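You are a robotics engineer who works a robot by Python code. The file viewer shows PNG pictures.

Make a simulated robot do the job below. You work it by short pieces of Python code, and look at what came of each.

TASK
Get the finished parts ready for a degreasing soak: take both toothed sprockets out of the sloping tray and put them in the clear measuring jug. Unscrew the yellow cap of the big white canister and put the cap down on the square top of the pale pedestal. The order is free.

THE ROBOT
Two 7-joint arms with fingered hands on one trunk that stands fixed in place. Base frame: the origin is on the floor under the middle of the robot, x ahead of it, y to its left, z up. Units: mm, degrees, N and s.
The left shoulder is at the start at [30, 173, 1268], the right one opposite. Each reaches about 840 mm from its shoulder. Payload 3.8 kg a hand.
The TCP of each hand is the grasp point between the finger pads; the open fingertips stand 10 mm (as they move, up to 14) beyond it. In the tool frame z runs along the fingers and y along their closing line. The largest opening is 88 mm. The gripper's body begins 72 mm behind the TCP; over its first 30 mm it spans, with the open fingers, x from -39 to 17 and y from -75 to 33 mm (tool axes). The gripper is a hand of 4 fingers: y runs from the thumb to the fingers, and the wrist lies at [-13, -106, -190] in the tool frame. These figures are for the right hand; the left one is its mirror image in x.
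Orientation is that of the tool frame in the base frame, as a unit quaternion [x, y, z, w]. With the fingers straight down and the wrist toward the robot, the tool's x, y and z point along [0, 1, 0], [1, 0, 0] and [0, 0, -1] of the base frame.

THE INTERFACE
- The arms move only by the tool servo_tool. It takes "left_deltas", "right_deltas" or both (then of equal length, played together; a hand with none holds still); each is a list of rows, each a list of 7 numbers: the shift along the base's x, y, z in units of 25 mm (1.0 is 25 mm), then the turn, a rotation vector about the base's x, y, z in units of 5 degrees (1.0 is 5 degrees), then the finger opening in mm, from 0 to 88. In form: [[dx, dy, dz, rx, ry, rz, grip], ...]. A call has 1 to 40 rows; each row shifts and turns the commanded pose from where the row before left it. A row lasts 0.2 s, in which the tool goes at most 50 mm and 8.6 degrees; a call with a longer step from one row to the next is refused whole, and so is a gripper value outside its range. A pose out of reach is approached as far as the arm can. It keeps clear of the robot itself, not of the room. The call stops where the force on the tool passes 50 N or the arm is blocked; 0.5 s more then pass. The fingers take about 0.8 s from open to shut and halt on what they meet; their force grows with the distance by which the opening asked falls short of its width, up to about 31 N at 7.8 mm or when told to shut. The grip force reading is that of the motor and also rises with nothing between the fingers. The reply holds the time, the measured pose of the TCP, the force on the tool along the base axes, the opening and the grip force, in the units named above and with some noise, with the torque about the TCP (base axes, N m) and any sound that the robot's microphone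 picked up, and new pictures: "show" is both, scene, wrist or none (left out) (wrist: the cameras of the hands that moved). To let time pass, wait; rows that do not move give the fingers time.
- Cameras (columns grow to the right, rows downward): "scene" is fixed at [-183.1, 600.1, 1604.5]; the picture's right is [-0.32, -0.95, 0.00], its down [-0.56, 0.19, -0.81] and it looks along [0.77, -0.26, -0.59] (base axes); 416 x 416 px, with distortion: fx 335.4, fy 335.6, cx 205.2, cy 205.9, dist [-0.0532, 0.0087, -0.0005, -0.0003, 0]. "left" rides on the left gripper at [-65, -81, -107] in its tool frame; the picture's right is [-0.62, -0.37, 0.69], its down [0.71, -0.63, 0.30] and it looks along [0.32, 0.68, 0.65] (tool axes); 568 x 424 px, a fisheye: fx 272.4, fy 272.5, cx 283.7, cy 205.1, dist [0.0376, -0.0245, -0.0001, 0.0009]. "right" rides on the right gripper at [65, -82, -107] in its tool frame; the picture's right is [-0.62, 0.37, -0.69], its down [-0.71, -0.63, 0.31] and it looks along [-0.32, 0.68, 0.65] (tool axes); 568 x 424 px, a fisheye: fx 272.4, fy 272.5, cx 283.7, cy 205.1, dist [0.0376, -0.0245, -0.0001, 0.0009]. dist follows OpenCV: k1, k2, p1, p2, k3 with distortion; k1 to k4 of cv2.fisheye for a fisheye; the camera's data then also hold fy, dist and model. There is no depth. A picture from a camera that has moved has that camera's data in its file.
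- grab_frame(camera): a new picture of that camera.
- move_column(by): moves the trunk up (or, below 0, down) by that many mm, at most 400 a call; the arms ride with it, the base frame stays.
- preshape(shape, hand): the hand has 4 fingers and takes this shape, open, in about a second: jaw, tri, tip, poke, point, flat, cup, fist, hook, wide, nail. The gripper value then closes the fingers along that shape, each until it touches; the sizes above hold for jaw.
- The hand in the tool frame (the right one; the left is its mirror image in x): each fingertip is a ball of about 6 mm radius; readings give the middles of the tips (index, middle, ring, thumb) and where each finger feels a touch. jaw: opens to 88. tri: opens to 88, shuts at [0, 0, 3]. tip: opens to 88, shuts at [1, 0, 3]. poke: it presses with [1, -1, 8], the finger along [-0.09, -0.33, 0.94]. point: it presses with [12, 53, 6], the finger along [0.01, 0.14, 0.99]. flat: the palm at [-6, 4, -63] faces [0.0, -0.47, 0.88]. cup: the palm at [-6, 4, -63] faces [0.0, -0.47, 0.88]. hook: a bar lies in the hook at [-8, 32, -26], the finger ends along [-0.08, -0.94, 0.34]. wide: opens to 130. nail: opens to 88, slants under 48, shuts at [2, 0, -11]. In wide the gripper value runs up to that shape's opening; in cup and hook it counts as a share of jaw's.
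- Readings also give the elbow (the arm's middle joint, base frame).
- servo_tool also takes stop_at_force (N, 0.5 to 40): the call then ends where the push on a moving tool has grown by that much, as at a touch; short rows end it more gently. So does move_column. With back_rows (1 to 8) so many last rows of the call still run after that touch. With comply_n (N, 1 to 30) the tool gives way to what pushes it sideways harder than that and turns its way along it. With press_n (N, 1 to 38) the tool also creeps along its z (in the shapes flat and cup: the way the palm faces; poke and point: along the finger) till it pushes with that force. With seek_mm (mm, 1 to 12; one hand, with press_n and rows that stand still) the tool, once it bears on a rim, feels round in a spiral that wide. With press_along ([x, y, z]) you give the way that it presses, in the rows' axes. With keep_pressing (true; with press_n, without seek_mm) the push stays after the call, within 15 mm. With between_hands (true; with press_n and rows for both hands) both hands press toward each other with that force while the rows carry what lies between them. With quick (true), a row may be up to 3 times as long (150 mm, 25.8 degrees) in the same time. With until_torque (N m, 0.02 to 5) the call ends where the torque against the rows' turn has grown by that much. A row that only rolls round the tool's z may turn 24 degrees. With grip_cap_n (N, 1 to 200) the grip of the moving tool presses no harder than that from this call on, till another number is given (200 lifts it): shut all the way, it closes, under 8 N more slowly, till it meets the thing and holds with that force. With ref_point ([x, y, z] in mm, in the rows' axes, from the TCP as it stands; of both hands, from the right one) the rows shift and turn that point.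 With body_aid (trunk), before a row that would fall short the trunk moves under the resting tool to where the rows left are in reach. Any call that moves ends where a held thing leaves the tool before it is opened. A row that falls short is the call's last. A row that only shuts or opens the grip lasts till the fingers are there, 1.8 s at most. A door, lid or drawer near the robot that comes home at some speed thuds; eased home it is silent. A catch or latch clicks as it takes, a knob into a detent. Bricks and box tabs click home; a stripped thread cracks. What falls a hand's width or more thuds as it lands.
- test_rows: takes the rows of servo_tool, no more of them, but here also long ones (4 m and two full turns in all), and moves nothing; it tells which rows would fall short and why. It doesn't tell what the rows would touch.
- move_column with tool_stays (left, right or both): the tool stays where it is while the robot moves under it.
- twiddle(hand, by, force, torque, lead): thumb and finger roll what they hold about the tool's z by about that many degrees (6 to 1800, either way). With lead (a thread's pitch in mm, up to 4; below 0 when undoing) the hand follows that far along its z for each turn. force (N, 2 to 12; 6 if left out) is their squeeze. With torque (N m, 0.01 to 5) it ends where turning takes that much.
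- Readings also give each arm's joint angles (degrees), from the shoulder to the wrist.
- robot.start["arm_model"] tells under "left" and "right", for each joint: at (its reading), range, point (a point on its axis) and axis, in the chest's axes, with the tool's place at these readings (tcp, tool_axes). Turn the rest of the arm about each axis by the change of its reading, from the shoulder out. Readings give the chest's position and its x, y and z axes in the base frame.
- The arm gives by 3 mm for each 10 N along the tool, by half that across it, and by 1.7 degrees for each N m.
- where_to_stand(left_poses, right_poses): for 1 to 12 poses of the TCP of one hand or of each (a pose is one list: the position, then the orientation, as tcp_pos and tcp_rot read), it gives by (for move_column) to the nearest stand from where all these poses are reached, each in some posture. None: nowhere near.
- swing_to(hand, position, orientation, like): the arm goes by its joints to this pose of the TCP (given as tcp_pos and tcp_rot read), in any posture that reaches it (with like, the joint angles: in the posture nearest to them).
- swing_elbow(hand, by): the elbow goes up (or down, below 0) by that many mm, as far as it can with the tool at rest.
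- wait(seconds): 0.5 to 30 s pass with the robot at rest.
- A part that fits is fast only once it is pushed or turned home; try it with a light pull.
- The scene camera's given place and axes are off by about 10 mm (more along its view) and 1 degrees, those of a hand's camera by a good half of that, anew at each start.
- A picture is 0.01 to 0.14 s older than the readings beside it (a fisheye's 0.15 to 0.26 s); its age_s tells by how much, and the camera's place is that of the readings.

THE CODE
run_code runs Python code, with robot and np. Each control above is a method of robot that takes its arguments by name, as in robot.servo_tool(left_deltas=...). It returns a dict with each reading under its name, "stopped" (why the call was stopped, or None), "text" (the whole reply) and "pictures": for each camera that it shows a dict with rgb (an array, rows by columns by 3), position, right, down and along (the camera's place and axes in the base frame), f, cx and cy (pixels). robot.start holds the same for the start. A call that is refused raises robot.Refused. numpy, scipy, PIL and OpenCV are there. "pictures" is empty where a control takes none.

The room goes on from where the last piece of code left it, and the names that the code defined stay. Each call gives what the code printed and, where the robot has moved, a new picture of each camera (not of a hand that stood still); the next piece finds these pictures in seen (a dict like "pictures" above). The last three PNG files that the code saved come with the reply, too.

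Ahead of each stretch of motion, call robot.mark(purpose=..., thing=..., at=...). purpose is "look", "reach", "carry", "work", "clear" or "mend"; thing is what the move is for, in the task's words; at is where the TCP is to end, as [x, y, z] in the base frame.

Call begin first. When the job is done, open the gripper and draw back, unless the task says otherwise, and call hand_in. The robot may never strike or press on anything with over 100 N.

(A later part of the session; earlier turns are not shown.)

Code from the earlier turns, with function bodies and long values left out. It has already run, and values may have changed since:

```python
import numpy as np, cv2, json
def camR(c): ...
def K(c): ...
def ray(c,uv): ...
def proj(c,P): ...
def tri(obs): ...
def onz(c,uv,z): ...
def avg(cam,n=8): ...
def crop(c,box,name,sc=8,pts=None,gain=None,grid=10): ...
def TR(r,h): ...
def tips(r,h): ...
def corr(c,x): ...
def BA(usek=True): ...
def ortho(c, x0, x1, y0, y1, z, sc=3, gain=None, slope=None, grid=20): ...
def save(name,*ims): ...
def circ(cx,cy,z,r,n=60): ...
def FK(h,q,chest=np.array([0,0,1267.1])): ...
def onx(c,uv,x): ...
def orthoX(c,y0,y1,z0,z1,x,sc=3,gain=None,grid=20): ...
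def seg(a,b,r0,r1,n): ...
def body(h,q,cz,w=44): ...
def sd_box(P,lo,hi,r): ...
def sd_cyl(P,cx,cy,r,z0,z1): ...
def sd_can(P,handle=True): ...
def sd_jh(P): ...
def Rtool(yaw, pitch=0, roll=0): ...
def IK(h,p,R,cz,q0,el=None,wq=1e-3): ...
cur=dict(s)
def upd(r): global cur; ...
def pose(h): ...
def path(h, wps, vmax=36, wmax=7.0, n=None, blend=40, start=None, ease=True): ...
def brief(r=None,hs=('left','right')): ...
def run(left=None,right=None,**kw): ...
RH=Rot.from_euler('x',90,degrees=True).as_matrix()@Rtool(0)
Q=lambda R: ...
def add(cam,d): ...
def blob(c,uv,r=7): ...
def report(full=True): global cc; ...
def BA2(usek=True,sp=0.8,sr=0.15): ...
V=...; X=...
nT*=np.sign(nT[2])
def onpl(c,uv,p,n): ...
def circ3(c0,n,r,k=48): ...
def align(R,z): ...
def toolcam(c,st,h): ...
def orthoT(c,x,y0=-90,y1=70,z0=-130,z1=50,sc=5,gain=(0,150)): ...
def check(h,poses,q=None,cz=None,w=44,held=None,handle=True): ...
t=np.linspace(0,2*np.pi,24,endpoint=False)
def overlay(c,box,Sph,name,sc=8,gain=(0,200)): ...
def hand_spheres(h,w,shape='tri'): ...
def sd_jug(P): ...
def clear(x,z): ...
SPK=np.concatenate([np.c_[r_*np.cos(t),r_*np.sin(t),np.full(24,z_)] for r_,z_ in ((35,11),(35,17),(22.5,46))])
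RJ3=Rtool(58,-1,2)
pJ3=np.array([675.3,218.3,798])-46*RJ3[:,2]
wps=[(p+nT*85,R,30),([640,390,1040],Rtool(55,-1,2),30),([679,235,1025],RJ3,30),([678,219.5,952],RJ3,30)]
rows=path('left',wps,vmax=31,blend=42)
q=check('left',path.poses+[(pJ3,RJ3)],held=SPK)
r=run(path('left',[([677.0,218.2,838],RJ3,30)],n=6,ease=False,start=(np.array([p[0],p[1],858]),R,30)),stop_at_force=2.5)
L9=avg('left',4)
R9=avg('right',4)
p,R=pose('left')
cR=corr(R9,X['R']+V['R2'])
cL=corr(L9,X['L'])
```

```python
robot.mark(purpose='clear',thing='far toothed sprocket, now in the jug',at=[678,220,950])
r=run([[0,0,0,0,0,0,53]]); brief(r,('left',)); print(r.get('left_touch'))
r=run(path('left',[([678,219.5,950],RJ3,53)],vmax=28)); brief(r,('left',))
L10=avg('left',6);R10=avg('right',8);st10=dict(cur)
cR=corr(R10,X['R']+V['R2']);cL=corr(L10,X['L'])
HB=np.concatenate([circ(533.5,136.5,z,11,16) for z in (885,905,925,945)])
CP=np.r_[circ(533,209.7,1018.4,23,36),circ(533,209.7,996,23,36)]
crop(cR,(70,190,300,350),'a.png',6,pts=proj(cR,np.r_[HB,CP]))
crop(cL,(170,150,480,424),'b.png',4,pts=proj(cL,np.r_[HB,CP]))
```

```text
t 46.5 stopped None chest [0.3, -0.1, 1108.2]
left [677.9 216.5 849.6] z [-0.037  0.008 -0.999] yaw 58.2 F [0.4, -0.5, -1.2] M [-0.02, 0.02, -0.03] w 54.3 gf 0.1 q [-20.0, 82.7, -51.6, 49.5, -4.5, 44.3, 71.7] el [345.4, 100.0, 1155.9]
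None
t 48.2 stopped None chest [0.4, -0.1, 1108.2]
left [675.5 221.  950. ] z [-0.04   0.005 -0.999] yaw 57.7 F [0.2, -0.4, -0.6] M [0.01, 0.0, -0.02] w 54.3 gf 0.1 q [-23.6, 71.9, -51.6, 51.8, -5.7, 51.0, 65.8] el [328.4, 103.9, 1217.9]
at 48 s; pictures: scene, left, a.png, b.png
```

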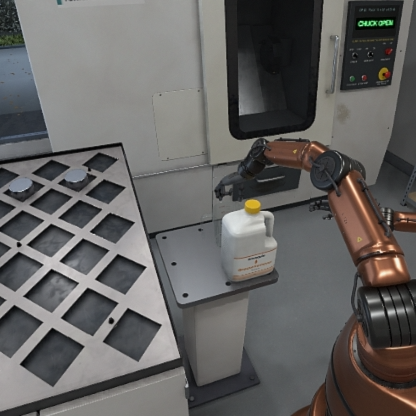

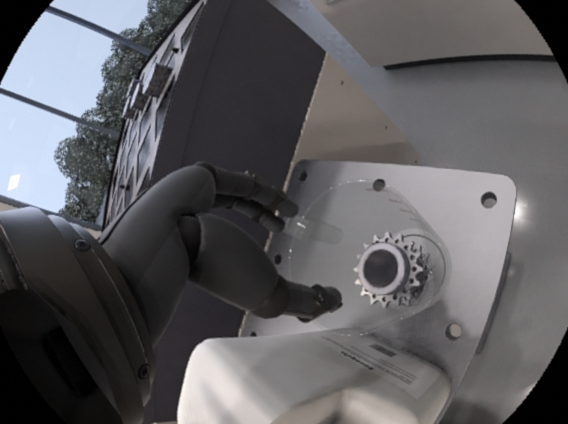

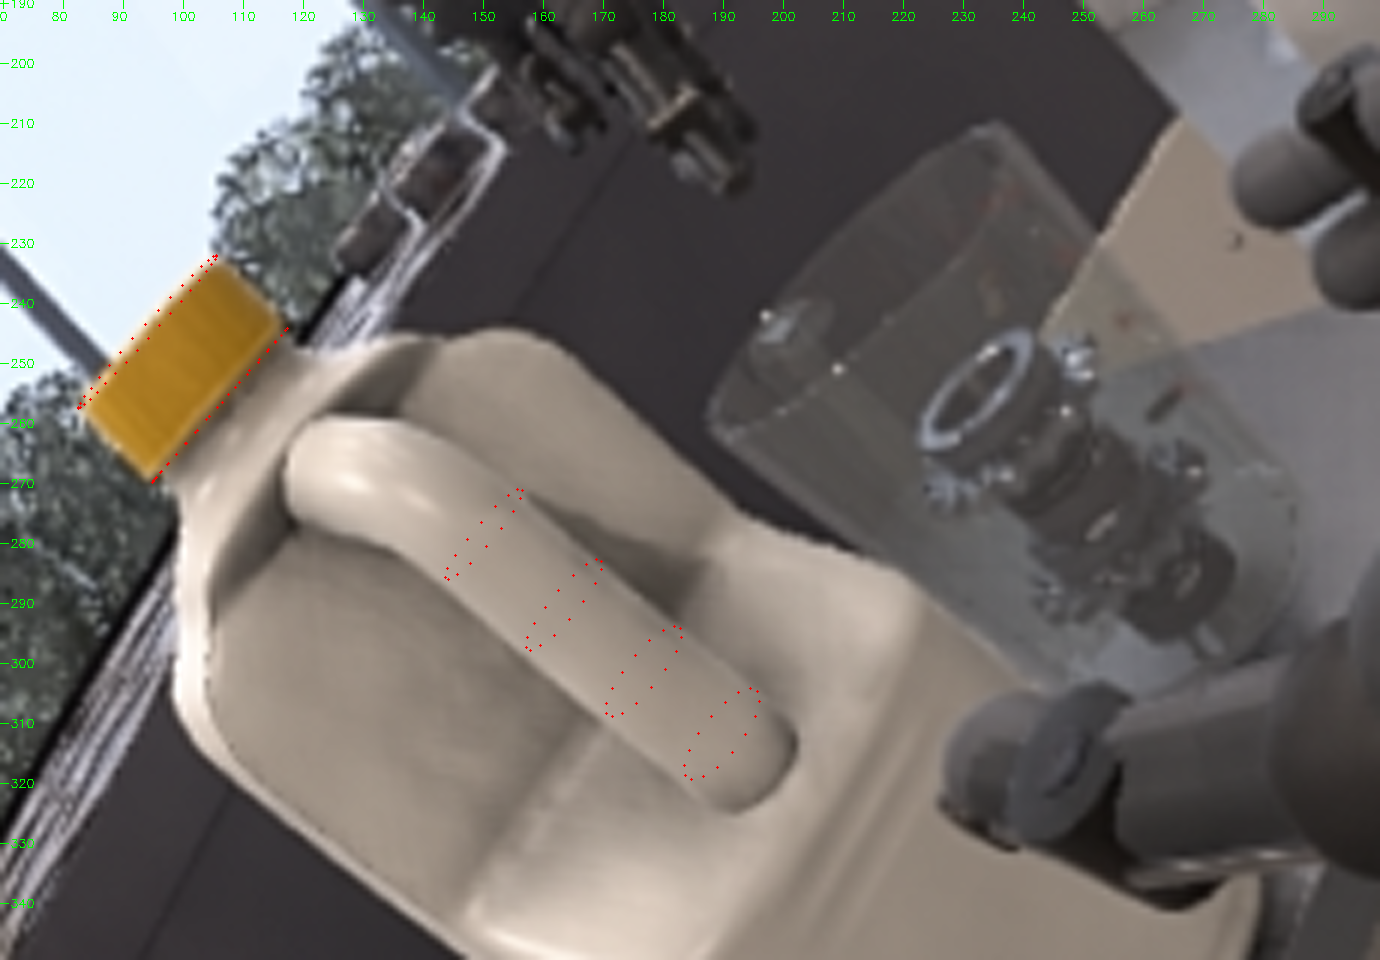

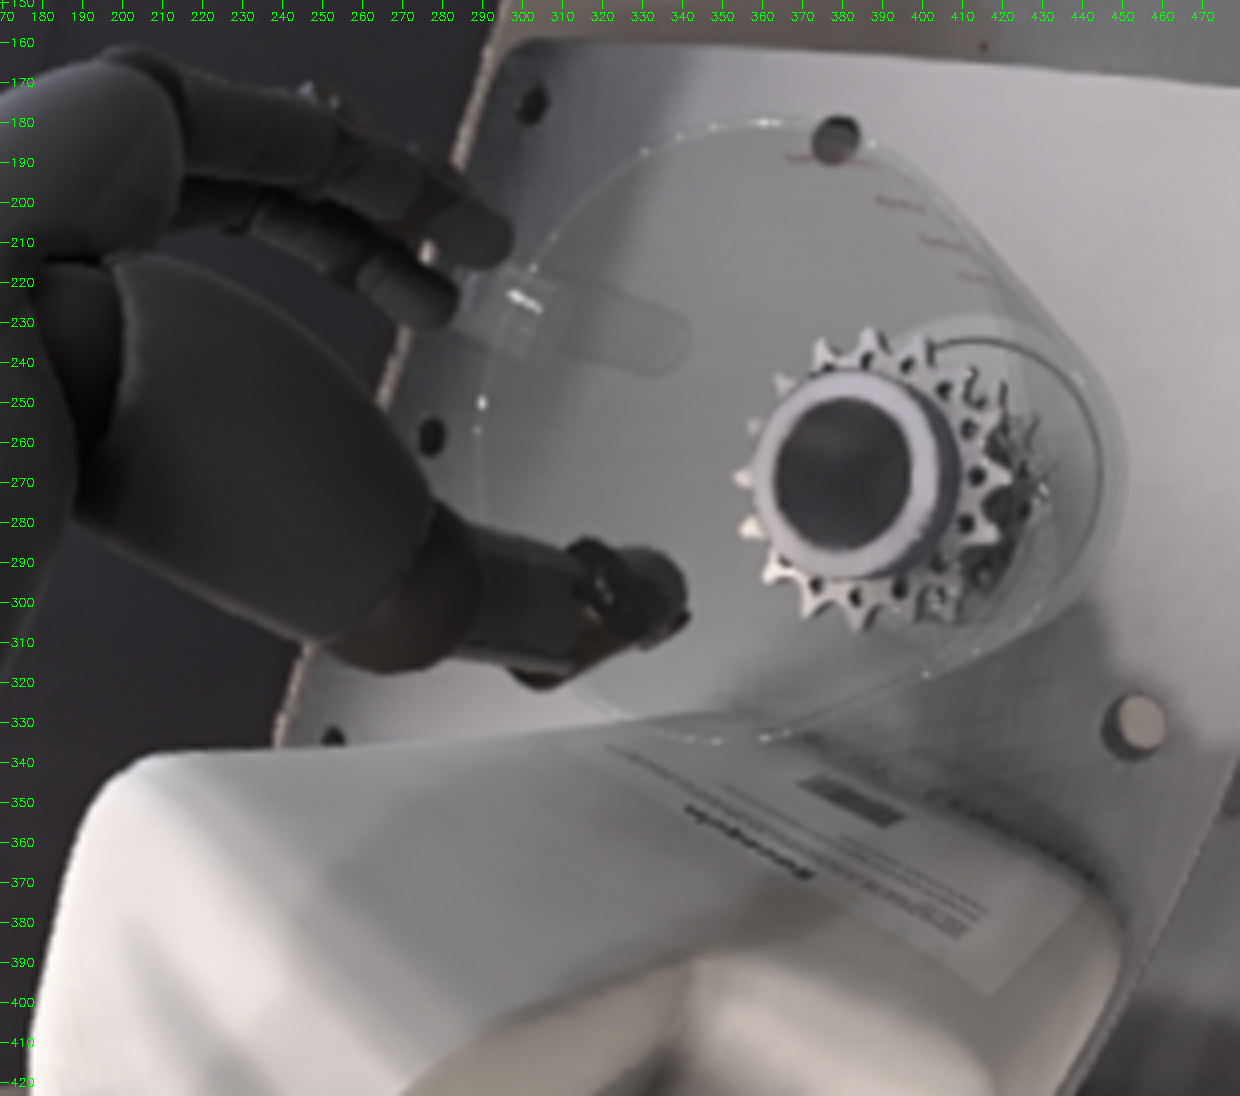

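```python
CAP=np.array([533,209.7,1018.2])
def both(lw,rw,**k):
    a=path('left',lw,**k); b=path('right',rw,**k); n=max(len(a),len(b))
    a=path('left',lw,n=n,**k); PL=path.poses; b=path('right',rw,n=n,**k); both.PL=PL; both.PR=path.poses
    return a,b
for y0 in (-60,-80,-100):
    lw=[([670,221,1040],Rtool(45),62),([600,215,1075],Rtool(y0*.5),66),(CAP+[0,0,45],Rtool(y0),66),(CAP+[0,0,22],Rtool(y0),66)]
    rw=[([533.5,90,926],RH,56)]
    a,b=both(lw,rw)
    ex=[[0,0,-30/25,0,0,0,60]]+[[0,0,0,0,0,4,60]]*int((110-y0)/20)
    exr=[[0,45/25,0,0,0,0,60]]+[[0,0,0,0,0,0,60]]*(len(ex)-1)
    print(y0,len(a),len(ex),robot.test_rows(left_deltas=(a+ex)[:40],right_deltas=(b+exr)[:40])['text'][:500])
    q=np.array(cur['left_joint angles'])
    for p_,R_ in both.PL: q,e=IK('left',p_,R_,1108,q)
    for y in range(y0,131,20):
        q,e=IK('left',CAP-[0,0,8],Rtool(y),1108,q); print(y,q.round(),round(e,1),FK('left',q,np.array([0,0,1108]))[2][3].round())
```

```text
-60 24 9 every row is in reach
left fingertips at the last pose, as now bent (base frame): [[536.0, 244.0, 1005.0], [522.0, 241.0, 1005.0], [515.0, 201.0, 1055.0], [541.0, 177.0, 1005.0]]
right fingertips at the last pose, as now bent (base frame): [[569.0, 140.0, 931.0], [569.0, 139.0, 917.0], [570.0, 136.0, 903.0], [496.0, 138.0, 926.0]]
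-60 [ 26.  33.  20.  90.   6.  44. -77.] 0.0 [ 217.  333. 1320.]
-40 [ 20.  27.  13. 100.   8.  28. -61.] 0.0 [ 199.  316. 1345.]
-20 [  2.  24.  -6. 107.   6.  15. -38.] 0.0 [ 191.  278. 1369.]
0 [-29.  28. -39. 111.  10.   8. -17.] 0.0 [ 193.  206. 1387.]
20 [-49.  40. -62. 111.  19.  10.   2.] 0.0 [ 199.  117. 1379.]
40 [-57.  56. -75. 107.  25.  20.  22.] 0.0 [ 207.   36. 1343.]
60 [-58.  69. -83. 100.  28.  36.  42.] 0.0 [ 220.  -12. 1295.]
80 [-55.  77. -88.  91.  28.  54.  62.] 0.0 [ 240.  -26. 1255.]
100 [-49.  82. -90.  80.  28.  72.  79.] 0.0 [ 265.  -16. 1227.]
120 [-42.  83. -92.  67.  30.  89.  96.] 0.0 [ 293.   12. 1209.]
-80 28 10 every row is in reach
left fingertips at the last pose, as now bent (base frame): [[535.0, 244.0, 1005.0], [521.0, 240.0, 1005.0], [515.0, 200.0, 1055.0], [540.0, 176.0, 1005.0]]
right fingertips at the last pose, as now bent (base frame): [[569.0, 141.0, 932.0], [569.0, 140.0, 918.0], [570.0, 137.0, 904.0], [496.0, 139.0, 927.0]]
-80 [ 26.  40.  24.  78.   2.  61. -90.] 0.0 [ 242.  336. 1292.]
-60 [ 26.  33.  20.  90.   7.  44. -77.] 0.0 [ 217.  332. 1320.]
-40 [ 20.  27.  13. 100.   8.  28. -61.] 0.0 [ 199.  316. 1345.]
-20 [  2.  24.  -6. 107.   7.  15. -39.] 0.0 [ 191.  278. 1369.]
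0 [-29.  28. -39. 111.  11.   8. -18.] 0.0 [ 193.  206. 1387.]
20 [-49.  40. -62. 111.  19.  10.   2.] 0.0 [ 199.  116. 1379.]
40 [-57.  56. -75. 107.  26.  20.  22.] 0.0 [ 207.   36. 1343.]
60 [-58.  69. -83. 100.  28.  36.  42.] 0.0 [ 220.  -13. 1294.]
80 [-55.  77. -88.  91.  28.  54.  61.] 0.0 [ 240.  -26. 1254.]
100 [-49.  82. -91.  80.  28.  72.  79.] 0.0 [ 265.  -16. 1227.]
120 [-42.  83. -92.  67.  30.  89.  96.] 0.0 [ 293.   12. 1208.]
-100 31 11 every row is in reach
left fingertips at the last pose, as now bent (base frame): [[558.0, 236.0, 1005.0], [544.0, 243.0, 1004.0], [514.0, 216.0, 1054.0], [518.0, 181.0, 1005.0]]
right fingertips at the last pose, as now bent (base frame): [[569.0, 141.0, 932.0], [569.0, 140.0, 918.0], [570.0, 137.0, 904.0], [496.0, 139.0, 927.0]]
-100 [  24.   47.   26.   66.   -3.   78. -103.] 0.0 [ 271.  326. 1262.]
-80 [ 26.  40.  24.  78.   3.  61. -91.] 0.0 [ 242.  335. 1292.]
-60 [ 26.  33.  20.  90.   7.  44. -78.] 0.0 [ 217.  332. 1320.]
-40 [ 19.  27.  12. 100.   9.  28. -61.] 0.0 [ 200.  315. 1346.]
-20 [  1.  24.  -7. 107.   7.  15. -39.] 0.0 [ 191.  277. 1370.]
0 [-29.  28. -39. 111.  11.   8. -18.] 0.0 [ 193.  206. 1387.]
20 [-49.  40. -62. 111.  20.  10.   1.] 0.0 [ 199.  116. 1379.]
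40 [-57.  56. -75. 107.  26.  20.  21.] 0.0 [ 207.   35. 1342.]
60 [-58.  69. -83. 100.  28.  36.  42.] 0.0 [ 220.  -13. 1294.]
80 [-55.  78. -88.  91.  28.  54.  61.] 0.0 [ 240.  -27. 1254.]
100 [-49.  82. -91.  80.  28.  72.  79.] 0.0 [ 265.  -16. 1226.]
120 [-42.  83. -92.  67.  30.  89.  96.] 0.0 [ 293.   12. 1208.]
at 48 s; pictures: scene
```

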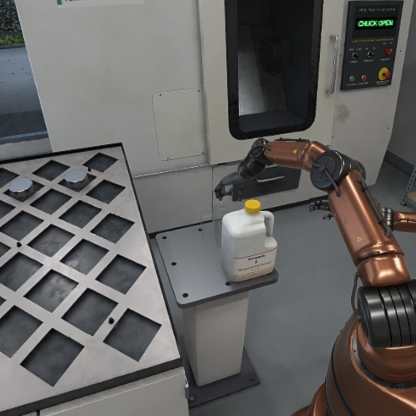

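```python
Y0=-95
lw=[([668,220,1030],Rtool(35),58),([590,214,1066],Rtool(-35),62),(CAP+[0,0,45],Rtool(-82),62),(CAP+[0,0,20],Rtool(Y0),62)]
rw=[([534,135,925],RH,58)]
a,b=both(lw,rw,wmax=7.5)
print(len(a),np.abs(np.array(a)).max(0).round(2),robot.test_rows(left_deltas=a,right_deltas=b)['text'][:60])
q=check('left',both.PL[::2],w=60)
assert max(np.linalg.norm(np.array(a)[:,3:6],axis=1))*5<8.6
robot.mark(purpose='reach',thing='yellow cap (right hand: canister handle, to hold it)',at=[533,209.7,1010])
r=run(a,b); brief(r); print(r['left_fingertips'],r['right_fingertips'],r.get('right_touch'))
L11=avg('left',6);R11=avg('right',6);st11=dict(cur)
cR=corr(R11,X['R']);cL=corr(L11,X['L'])
crop(cR,(150,150,390,370),'a.png',5,pts=proj(cR,np.r_[HB,CP,tips(cur,'right')]))
crop(cL,(240,170,400,340),'b.png',7,pts=proj(cL,np.r_[CP,tips(cur,'left')]))
```

```text
27 [ 0.34  0.03  0.81  0.04  0.11  1.4  62.  ] every row is in reach
left fingertips at the last pose, as n
[[ 675.  221.  953.    0.   53.  108.   55.]
 [ 673.  221.  972.    0.   53.  117.   73.]
 [ 670.  220. 1009.    0.   62.  141.  108.]
 [ 659.  219. 1034.    0.   66.  159.  133.]
 [ 643.  218. 1041.    0.   51.  168.  141.]
 [ 628.  217. 1049.    0.   40.  178.  150.]
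 [ 612.  216. 1056.    0.   36.  186.  155.]
 [ 597.  215. 1063.    0.   38.  195.  162.]
 [ 580.  213. 1066.    0.   39.  200.  165.]
 [ 563.  212. 1065.    0.   38.  202.  168.]
 [ 546.  211. 1064.    0.   37.  203.  175.]
 [ 535.  210. 1057.    0.   30.  197.  176.]
 [ 533.  210. 1044.    0.   18.  185.  168.]
 [ 533.  210. 1038.    0.   13.  180.  162.]]
t 53.9 stopped None chest [1.1, -0.5, 1108.4]
left [ 533.5  211.6 1036.3] z [-0.008 -0.002 -1.   ] yaw -95.0 F [0.0, -0.2, -0.1] M [-0.01, 0.0, -0.03] w 62.3 gf 0.0 q [25.7, 44.3, 29.4, 66.4, -3.4, 77.6, -96.4] el [261.4, 331.1, 1273.1]
right [534.2 134.9 923.8] z [-0.002  1.    -0.   ] yaw 0.1 F [-0.5, 0.6, 0.6] M [0.0, -0.02, -0.01] w 58.1 gf 0.0 q [47.5, 118.1, 75.1, 98.1, -158.2, 8.6, 116.5] el [246.6, -290.7, 894.9]
[[-6.6, 36.8, 4.3], [6.9, 37.0, 2.9], [20.5, -5.8, -47.0], [-0.1, -37.0, 2.9]] [[5.3, 34.6, 4.6], [-9.1, 34.1, 3.1], [-23.3, 34.5, 0.2], [0.0, -36.4, 2.6]] None
at 54 s; pictures: scene, right, left, a.png, b.png
```

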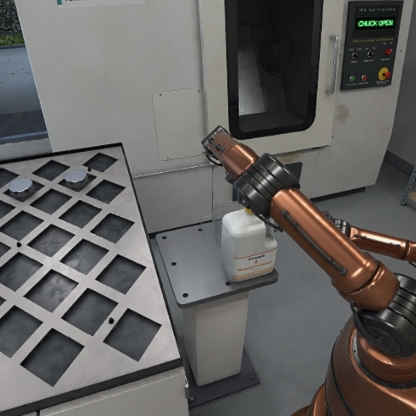

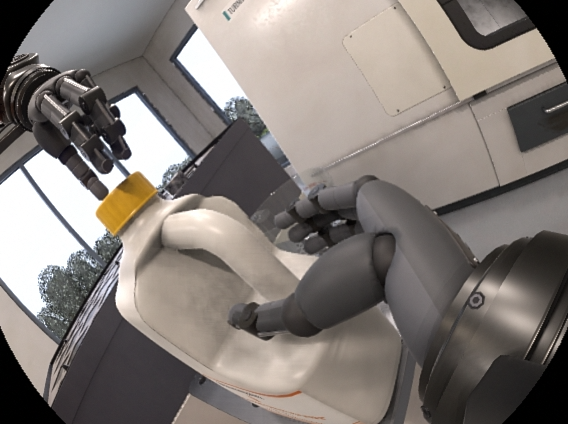

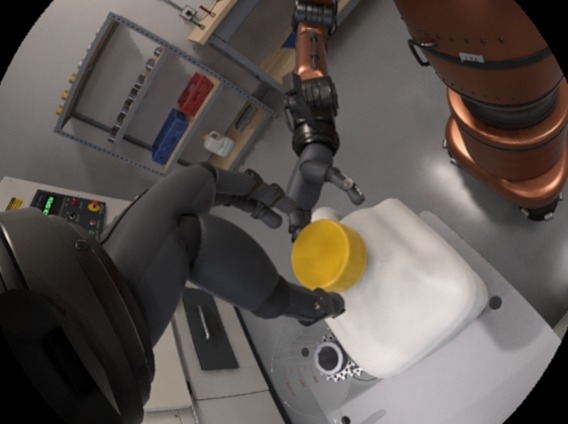

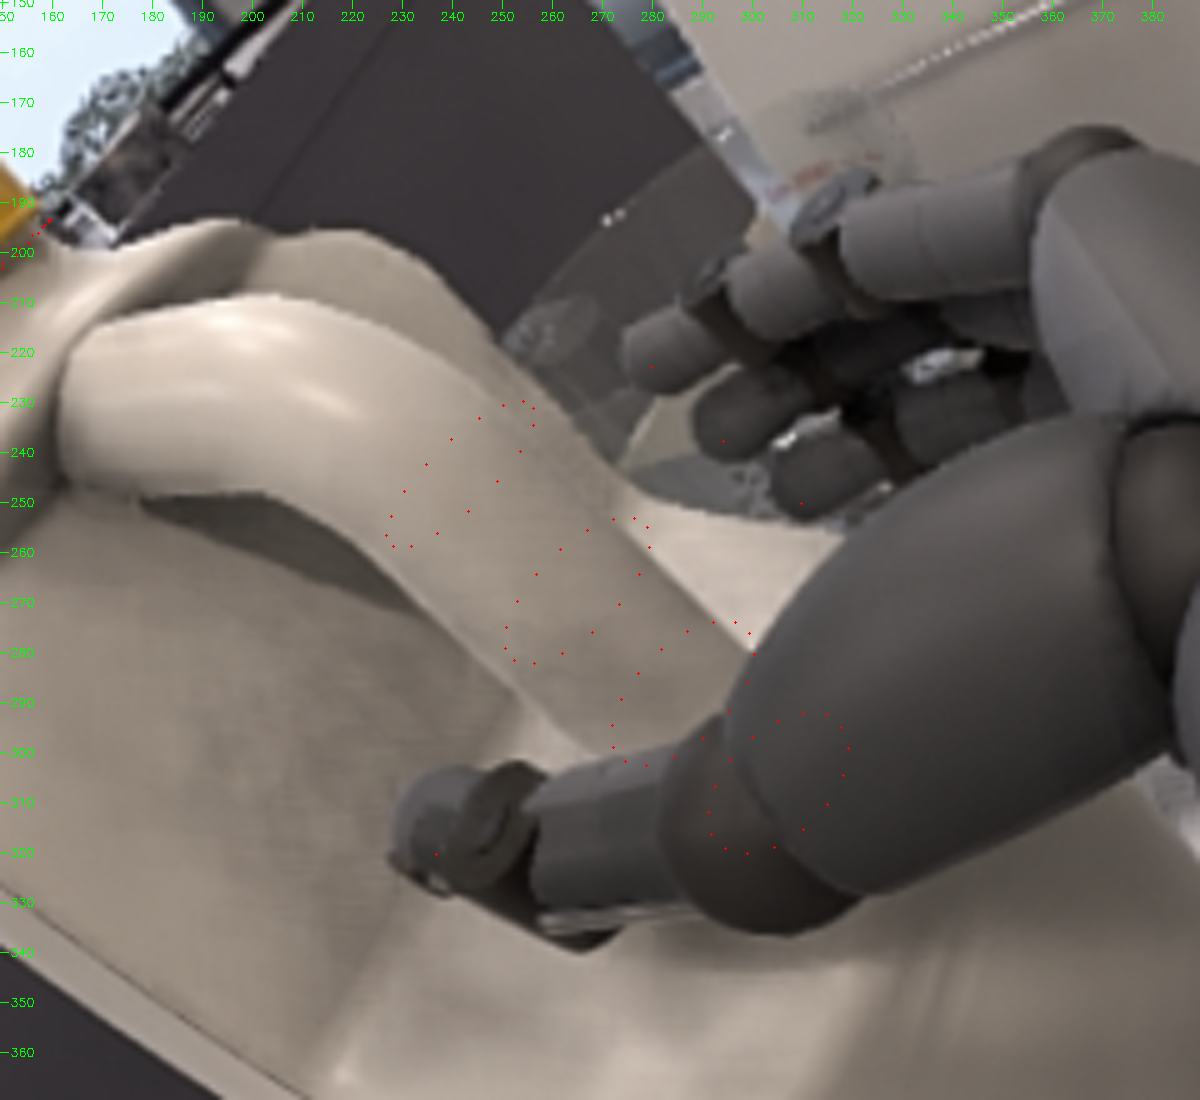

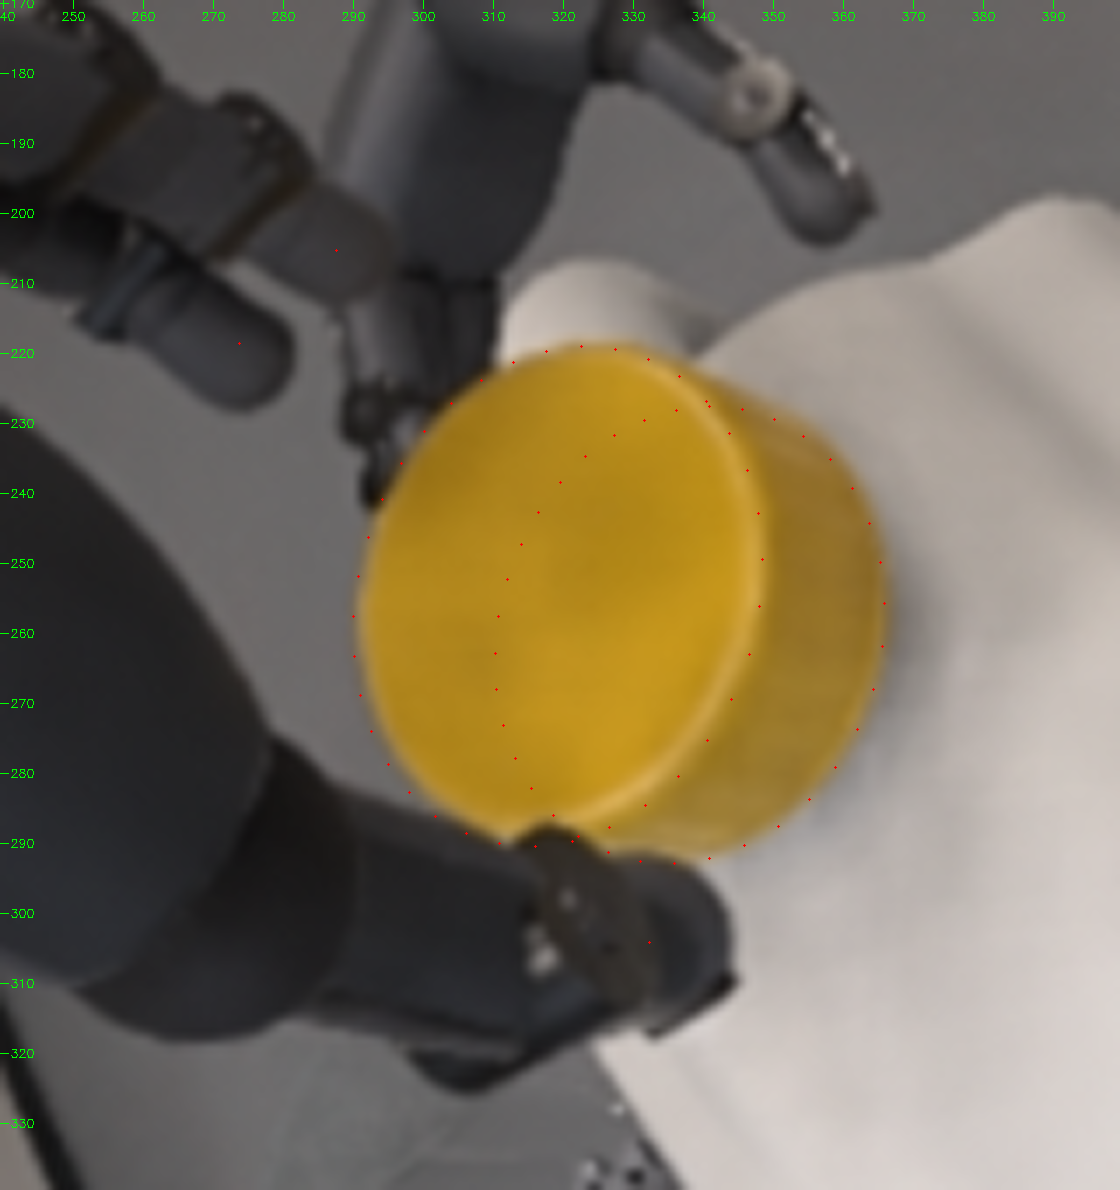

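```python
a=path('left',[([533,209.7,1010.5],Rtool(Y0),58)],n=6)
b=path('right',[([533,135,924],None,24)],n=6); b[-1][6]=14
r=run(a,b,grip_cap_n=200)
r=run([[0,0,0,0,0,0,30]],[[0,0,0,0,0,0,5]]); brief(r); print(r['left_fingertips'],r.get('left_touch'),r['right_fingertips'],r.get('right_touch'))
print([l for l in r['text'].split('\n') if 'allow' in l])
```

```text
t 56.8 stopped None chest [1.0, -0.6, 1108.4]
left [ 534.4  208.6 1008.7] z [ 0.004  0.004 -1.   ] yaw -94.9 F [1.2, 0.5, 0.2] M [-0.02, -0.03, -0.09] w 31.5 gf 19.2 q [26.5, 45.5, 29.0, 69.3, -4.1, 73.2, -97.8] el [263.6, 334.1, 1266.8]
right [533.6 135.9 924.7] z [-0.004  1.    -0.   ] yaw 0.2 F [-1.3, -1.5, -0.3] M [-0.02, -0.08, 0.04] w 15.9 gf 31.5 q [47.6, 118.1, 75.1, 98.5, -158.2, 8.8, 116.3] el [242.9, -289.3, 893.0]
[[-7.3, 25.1, 2.7], [7.5, 22.9, 3.1], [20.7, -6.9, -51.4], [0.5, -27.5, 3.5]] [[-7.0, 21.0, 2.9], [6.2, 20.0, 2.6], None, [0.1, -24.0, 2.9]] [[5.3, 13.6, 3.1], [-9.3, 14.2, 1.9], [-23.7, 13.0, 0.9], [0.2, -16.5, 2.7]] [[5.1, 9.8, 3.3], [-8.9, 10.5, 2.9], [-22.7, 10.5, 2.1], [0.7, -13.1, 2.8]]
["left joints allow a turn about the tool's z of: [50.0, -250.0]", "right joints allow a turn about the tool's z of: [160.0, 0.0]"]
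at 57 s; pictures: scene, right, left
```

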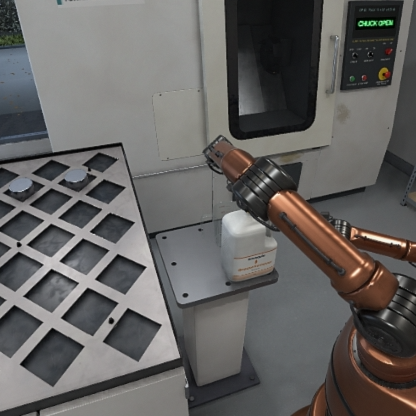

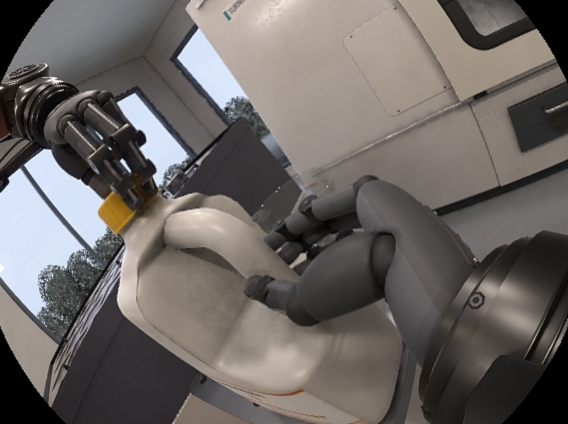

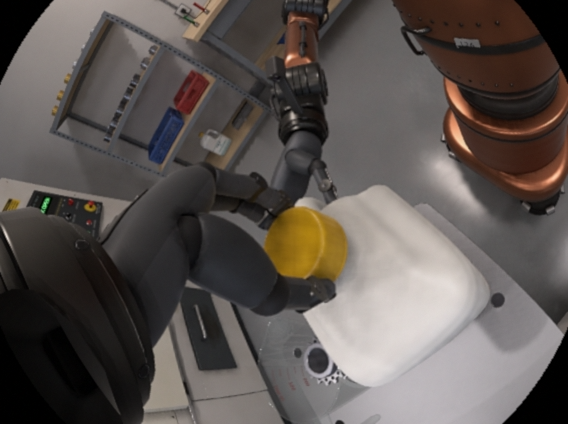

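```python
robot.mark(purpose='work',thing='unscrew the yellow cap',at=[533.5,209.7,1011])
rows=[[0,0,0,0,0,0,0]]+[[0,0,0,0,0,w,0] for w in (.4,.7,.9,1,1,1,1)]
r=run(rows,grip_cap_n=200); brief(r); print(r['left_fingertips'],r.get('left_touch'),r.get('right_touch'))
print(r['text'].split('chest axes')[1])
```

```text
t 58.9 stopped None chest [1.1, -0.6, 1108.4]
left [ 534.   208.9 1008.2] z [ 0.006  0.001 -1.   ] yaw -66.3 F [-2.0, 1.2, 0.5] M [-0.02, 0.07, -0.67] w 26.7 gf 31.2 q [28.8, 35.3, 25.4, 86.8, 2.4, 48.4, -79.5] el [224.8, 342.8, 1309.3]
right [535.7 135.  924.7] z [-0.004  1.     0.002] yaw 0.2 F [3.4, -1.8, 1.9] M [0.02, -0.23, 0.08] w 16.2 gf 31.5 q [47.5, 118.1, 75.2, 98.2, -158.3, 8.4, 116.3] el [244.7, -290.0, 895.9]
[[-11.5, 21.8, 3.1], [7.3, 23.1, 3.7], [21.1, -4.3, -55.0], [6.8, -26.8, 1.8]] [[-10.3, 20.1, 3.0], [6.5, 20.5, 3.1], None, [5.9, -23.3, 2.1]] [[0.8, 10.7, 2.6], [-8.4, 11.0, 3.4], [-22.6, 9.9, 1.6], [-0.4, -12.4, 3.2]]
: [[1.0, 0.0, -0.0003], [0.0, 1.0, 0.0], [0.0003, 0.0, 1.0]]
at 59 s; pictures: scene, left
```

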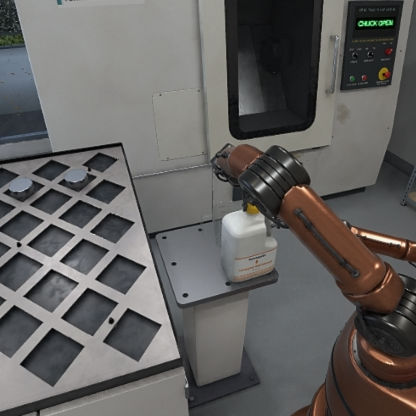

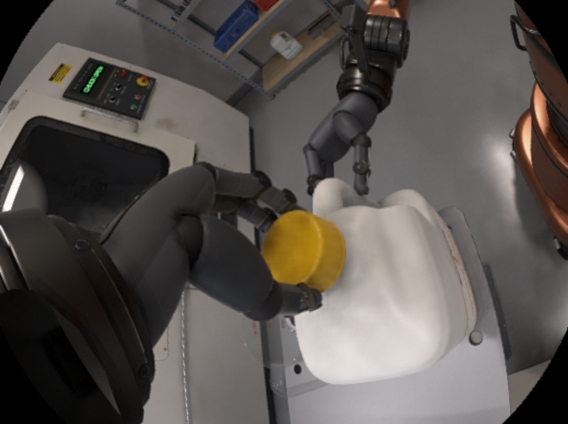

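```python
L12=avg('left',8);R12=avg('right',8)
cR=corr(R12,X['R']);cL=corr(L12,X['L'])
crop(cR,(60,120,320,340),'a.png',5,pts=proj(cR,np.r_[HB,CP]))
crop(cL,(230,140,500,400),'b.png',5,pts=proj(cL,np.r_[CP,HB]))
```

```text
at 59 s; pictures: a.png, b.png
```

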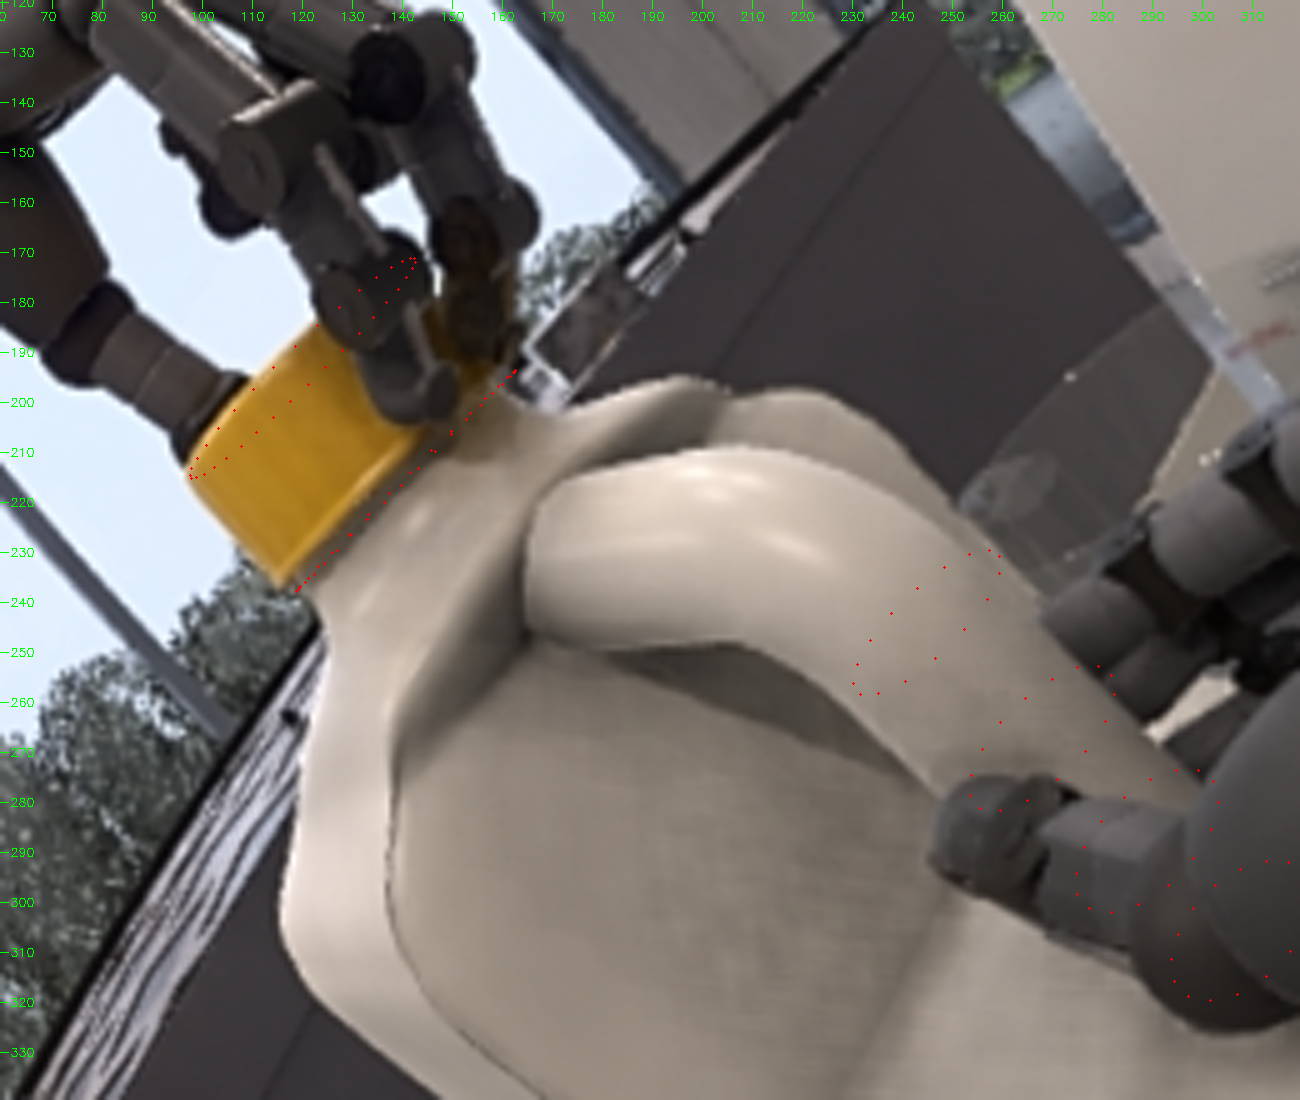

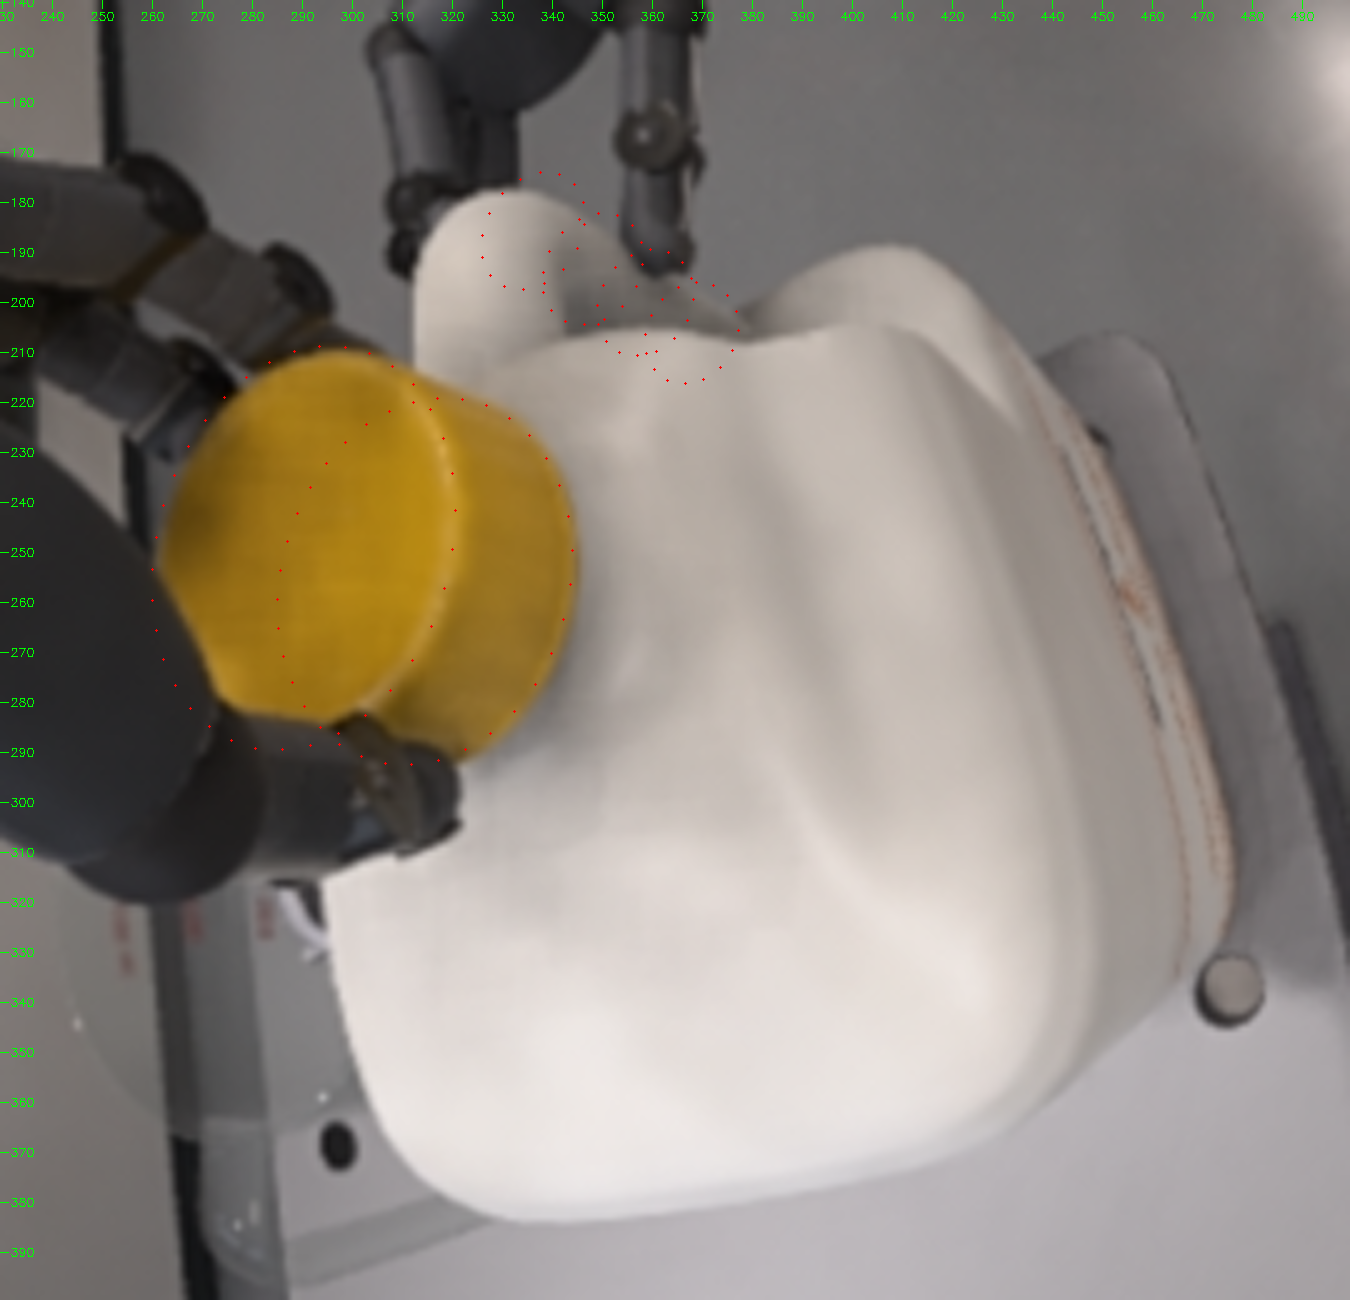

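```python
rows=[[0,0,0,0,0,w,0] for w in (.7,1,1,1,1,1,1)]
r=run(rows); brief(r); print(r['left_fingertips'],r.get('left_touch'),r.get('right_touch'))
print(r['text'].split('chest axes')[1])
```

```text
t 60.7 stopped None chest [0.8, -0.2, 1108.4]
left [ 534.3  212.1 1010. ] z [ 0.003  0.006 -1.   ] yaw -31.4 F [-1.6, 7.0, 1.6] M [0.05, 0.05, 0.05] w 27.4 gf 31.3 q [17.2, 25.3, 10.7, 102.9, 2.3, 21.4, -47.8] el [192.3, 312.5, 1352.9]
right [534.3 133.9 924.1] z [-0.002  1.    -0.002] yaw 0.1 F [0.4, -4.3, -1.0] M [-0.01, -0.09, 0.0] w 16.6 gf 31.3 q [47.7, 118.1, 75.1, 98.4, -158.3, 8.7, 116.2] el [242.4, -293.9, 895.6]
[[-7.9, 23.0, 2.5], [10.5, 21.6, 2.9], [21.1, -4.3, -55.0], [-1.1, -28.8, 3.2]] [[-6.9, 21.3, 2.9], [7.6, 18.3, 3.6], None, [-1.4, -24.8, 3.4]] [[5.2, 11.1, 3.7], [-8.4, 10.2, 2.9], [-23.9, 8.5, 1.9], [0.0, -11.9, 2.8]]
: [[1.0, 0.0, -0.0002], [0.0, 1.0, -0.0005], [0.0002, 0.0005, 1.0]]
at 61 s; pictures: scene, left
```

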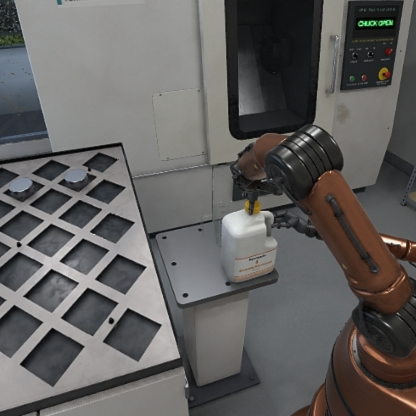

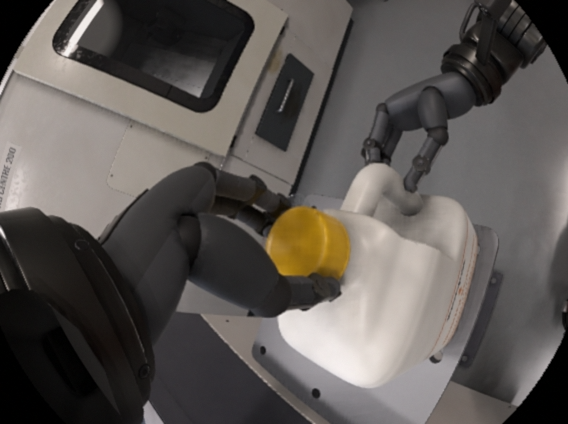

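```python
p,R=pose('left')
ref=R@np.array([0,-1.8,0])
def turnrows(deg,shift,g,wmax=11):
    n=int(np.ceil(abs(deg)/wmax))+2
    w=np.ones(n);w[0]=w[-1]=.35;w[1]=w[-2]=.8;w/=w.sum()
    return [[*(float(s_*k/25) for s_ in shift),0,0,float(deg*k/5),g] for k in w]
rows=turnrows(126,[-.3,1.2,1.0],0,8.2)
print(len(rows),max(r_[5] for r_ in rows)*5)
r=run(rows,grip_cap_n=18,ref_point=[float(a) for a in ref]); brief(r); print(r['left_fingertips'],r.get('left_touch'),r.get('right_touch'))
print(r['text'].split('chest axes')[1])
R13=avg('right',6);cR=corr(R13,X['R'])
crop(cR,(60,120,220,280),'a.png',6,pts=proj(cR,CP))
```

```text
18 7.730061349693251
t 64.7 stopped None chest [0.6, 0.4, 1108.3]
left [ 529.3  212.9 1012.7] z [-0.004 -0.002 -1.   ] yaw 94.7 F [-7.8, 0.4, 0.4] M [0.0, 0.03, -0.07] w 34.1 gf 18.2 q [-51.0, 77.0, -86.1, 83.8, 22.4, 65.0, 77.3] el [255.4, -10.0, 1251.4]
right [534.1 133.4 923.9] z [ 0.002  1.    -0.002] yaw -0.1 F [2.9, -5.2, 1.1] M [0.01, -0.07, -0.06] w 11.8 gf 17.3 q [47.7, 117.9, 74.9, 98.4, -160.4, 8.8, 118.7] el [244.0, -292.7, 896.4]
[[-6.5, 24.1, 2.9], [7.8, 21.7, 2.8], [21.1, -4.3, -55.0], [-0.9, -28.7, 3.3]] [[-6.1, 20.4, 2.9], [7.3, 19.3, 2.8], None, [-0.2, -26.6, 3.3]] [[4.1, 9.9, 4.3], [-10.4, 10.2, 4.8], [-24.8, 9.3, 3.9], [0.2, -12.2, 3.7]]
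: [[1.0, -0.0001, 0.0003], [0.0001, 1.0, 0.0005], [-0.0003, -0.0005, 1.0]]
at 65 s; pictures: scene, right, left, a.png
```

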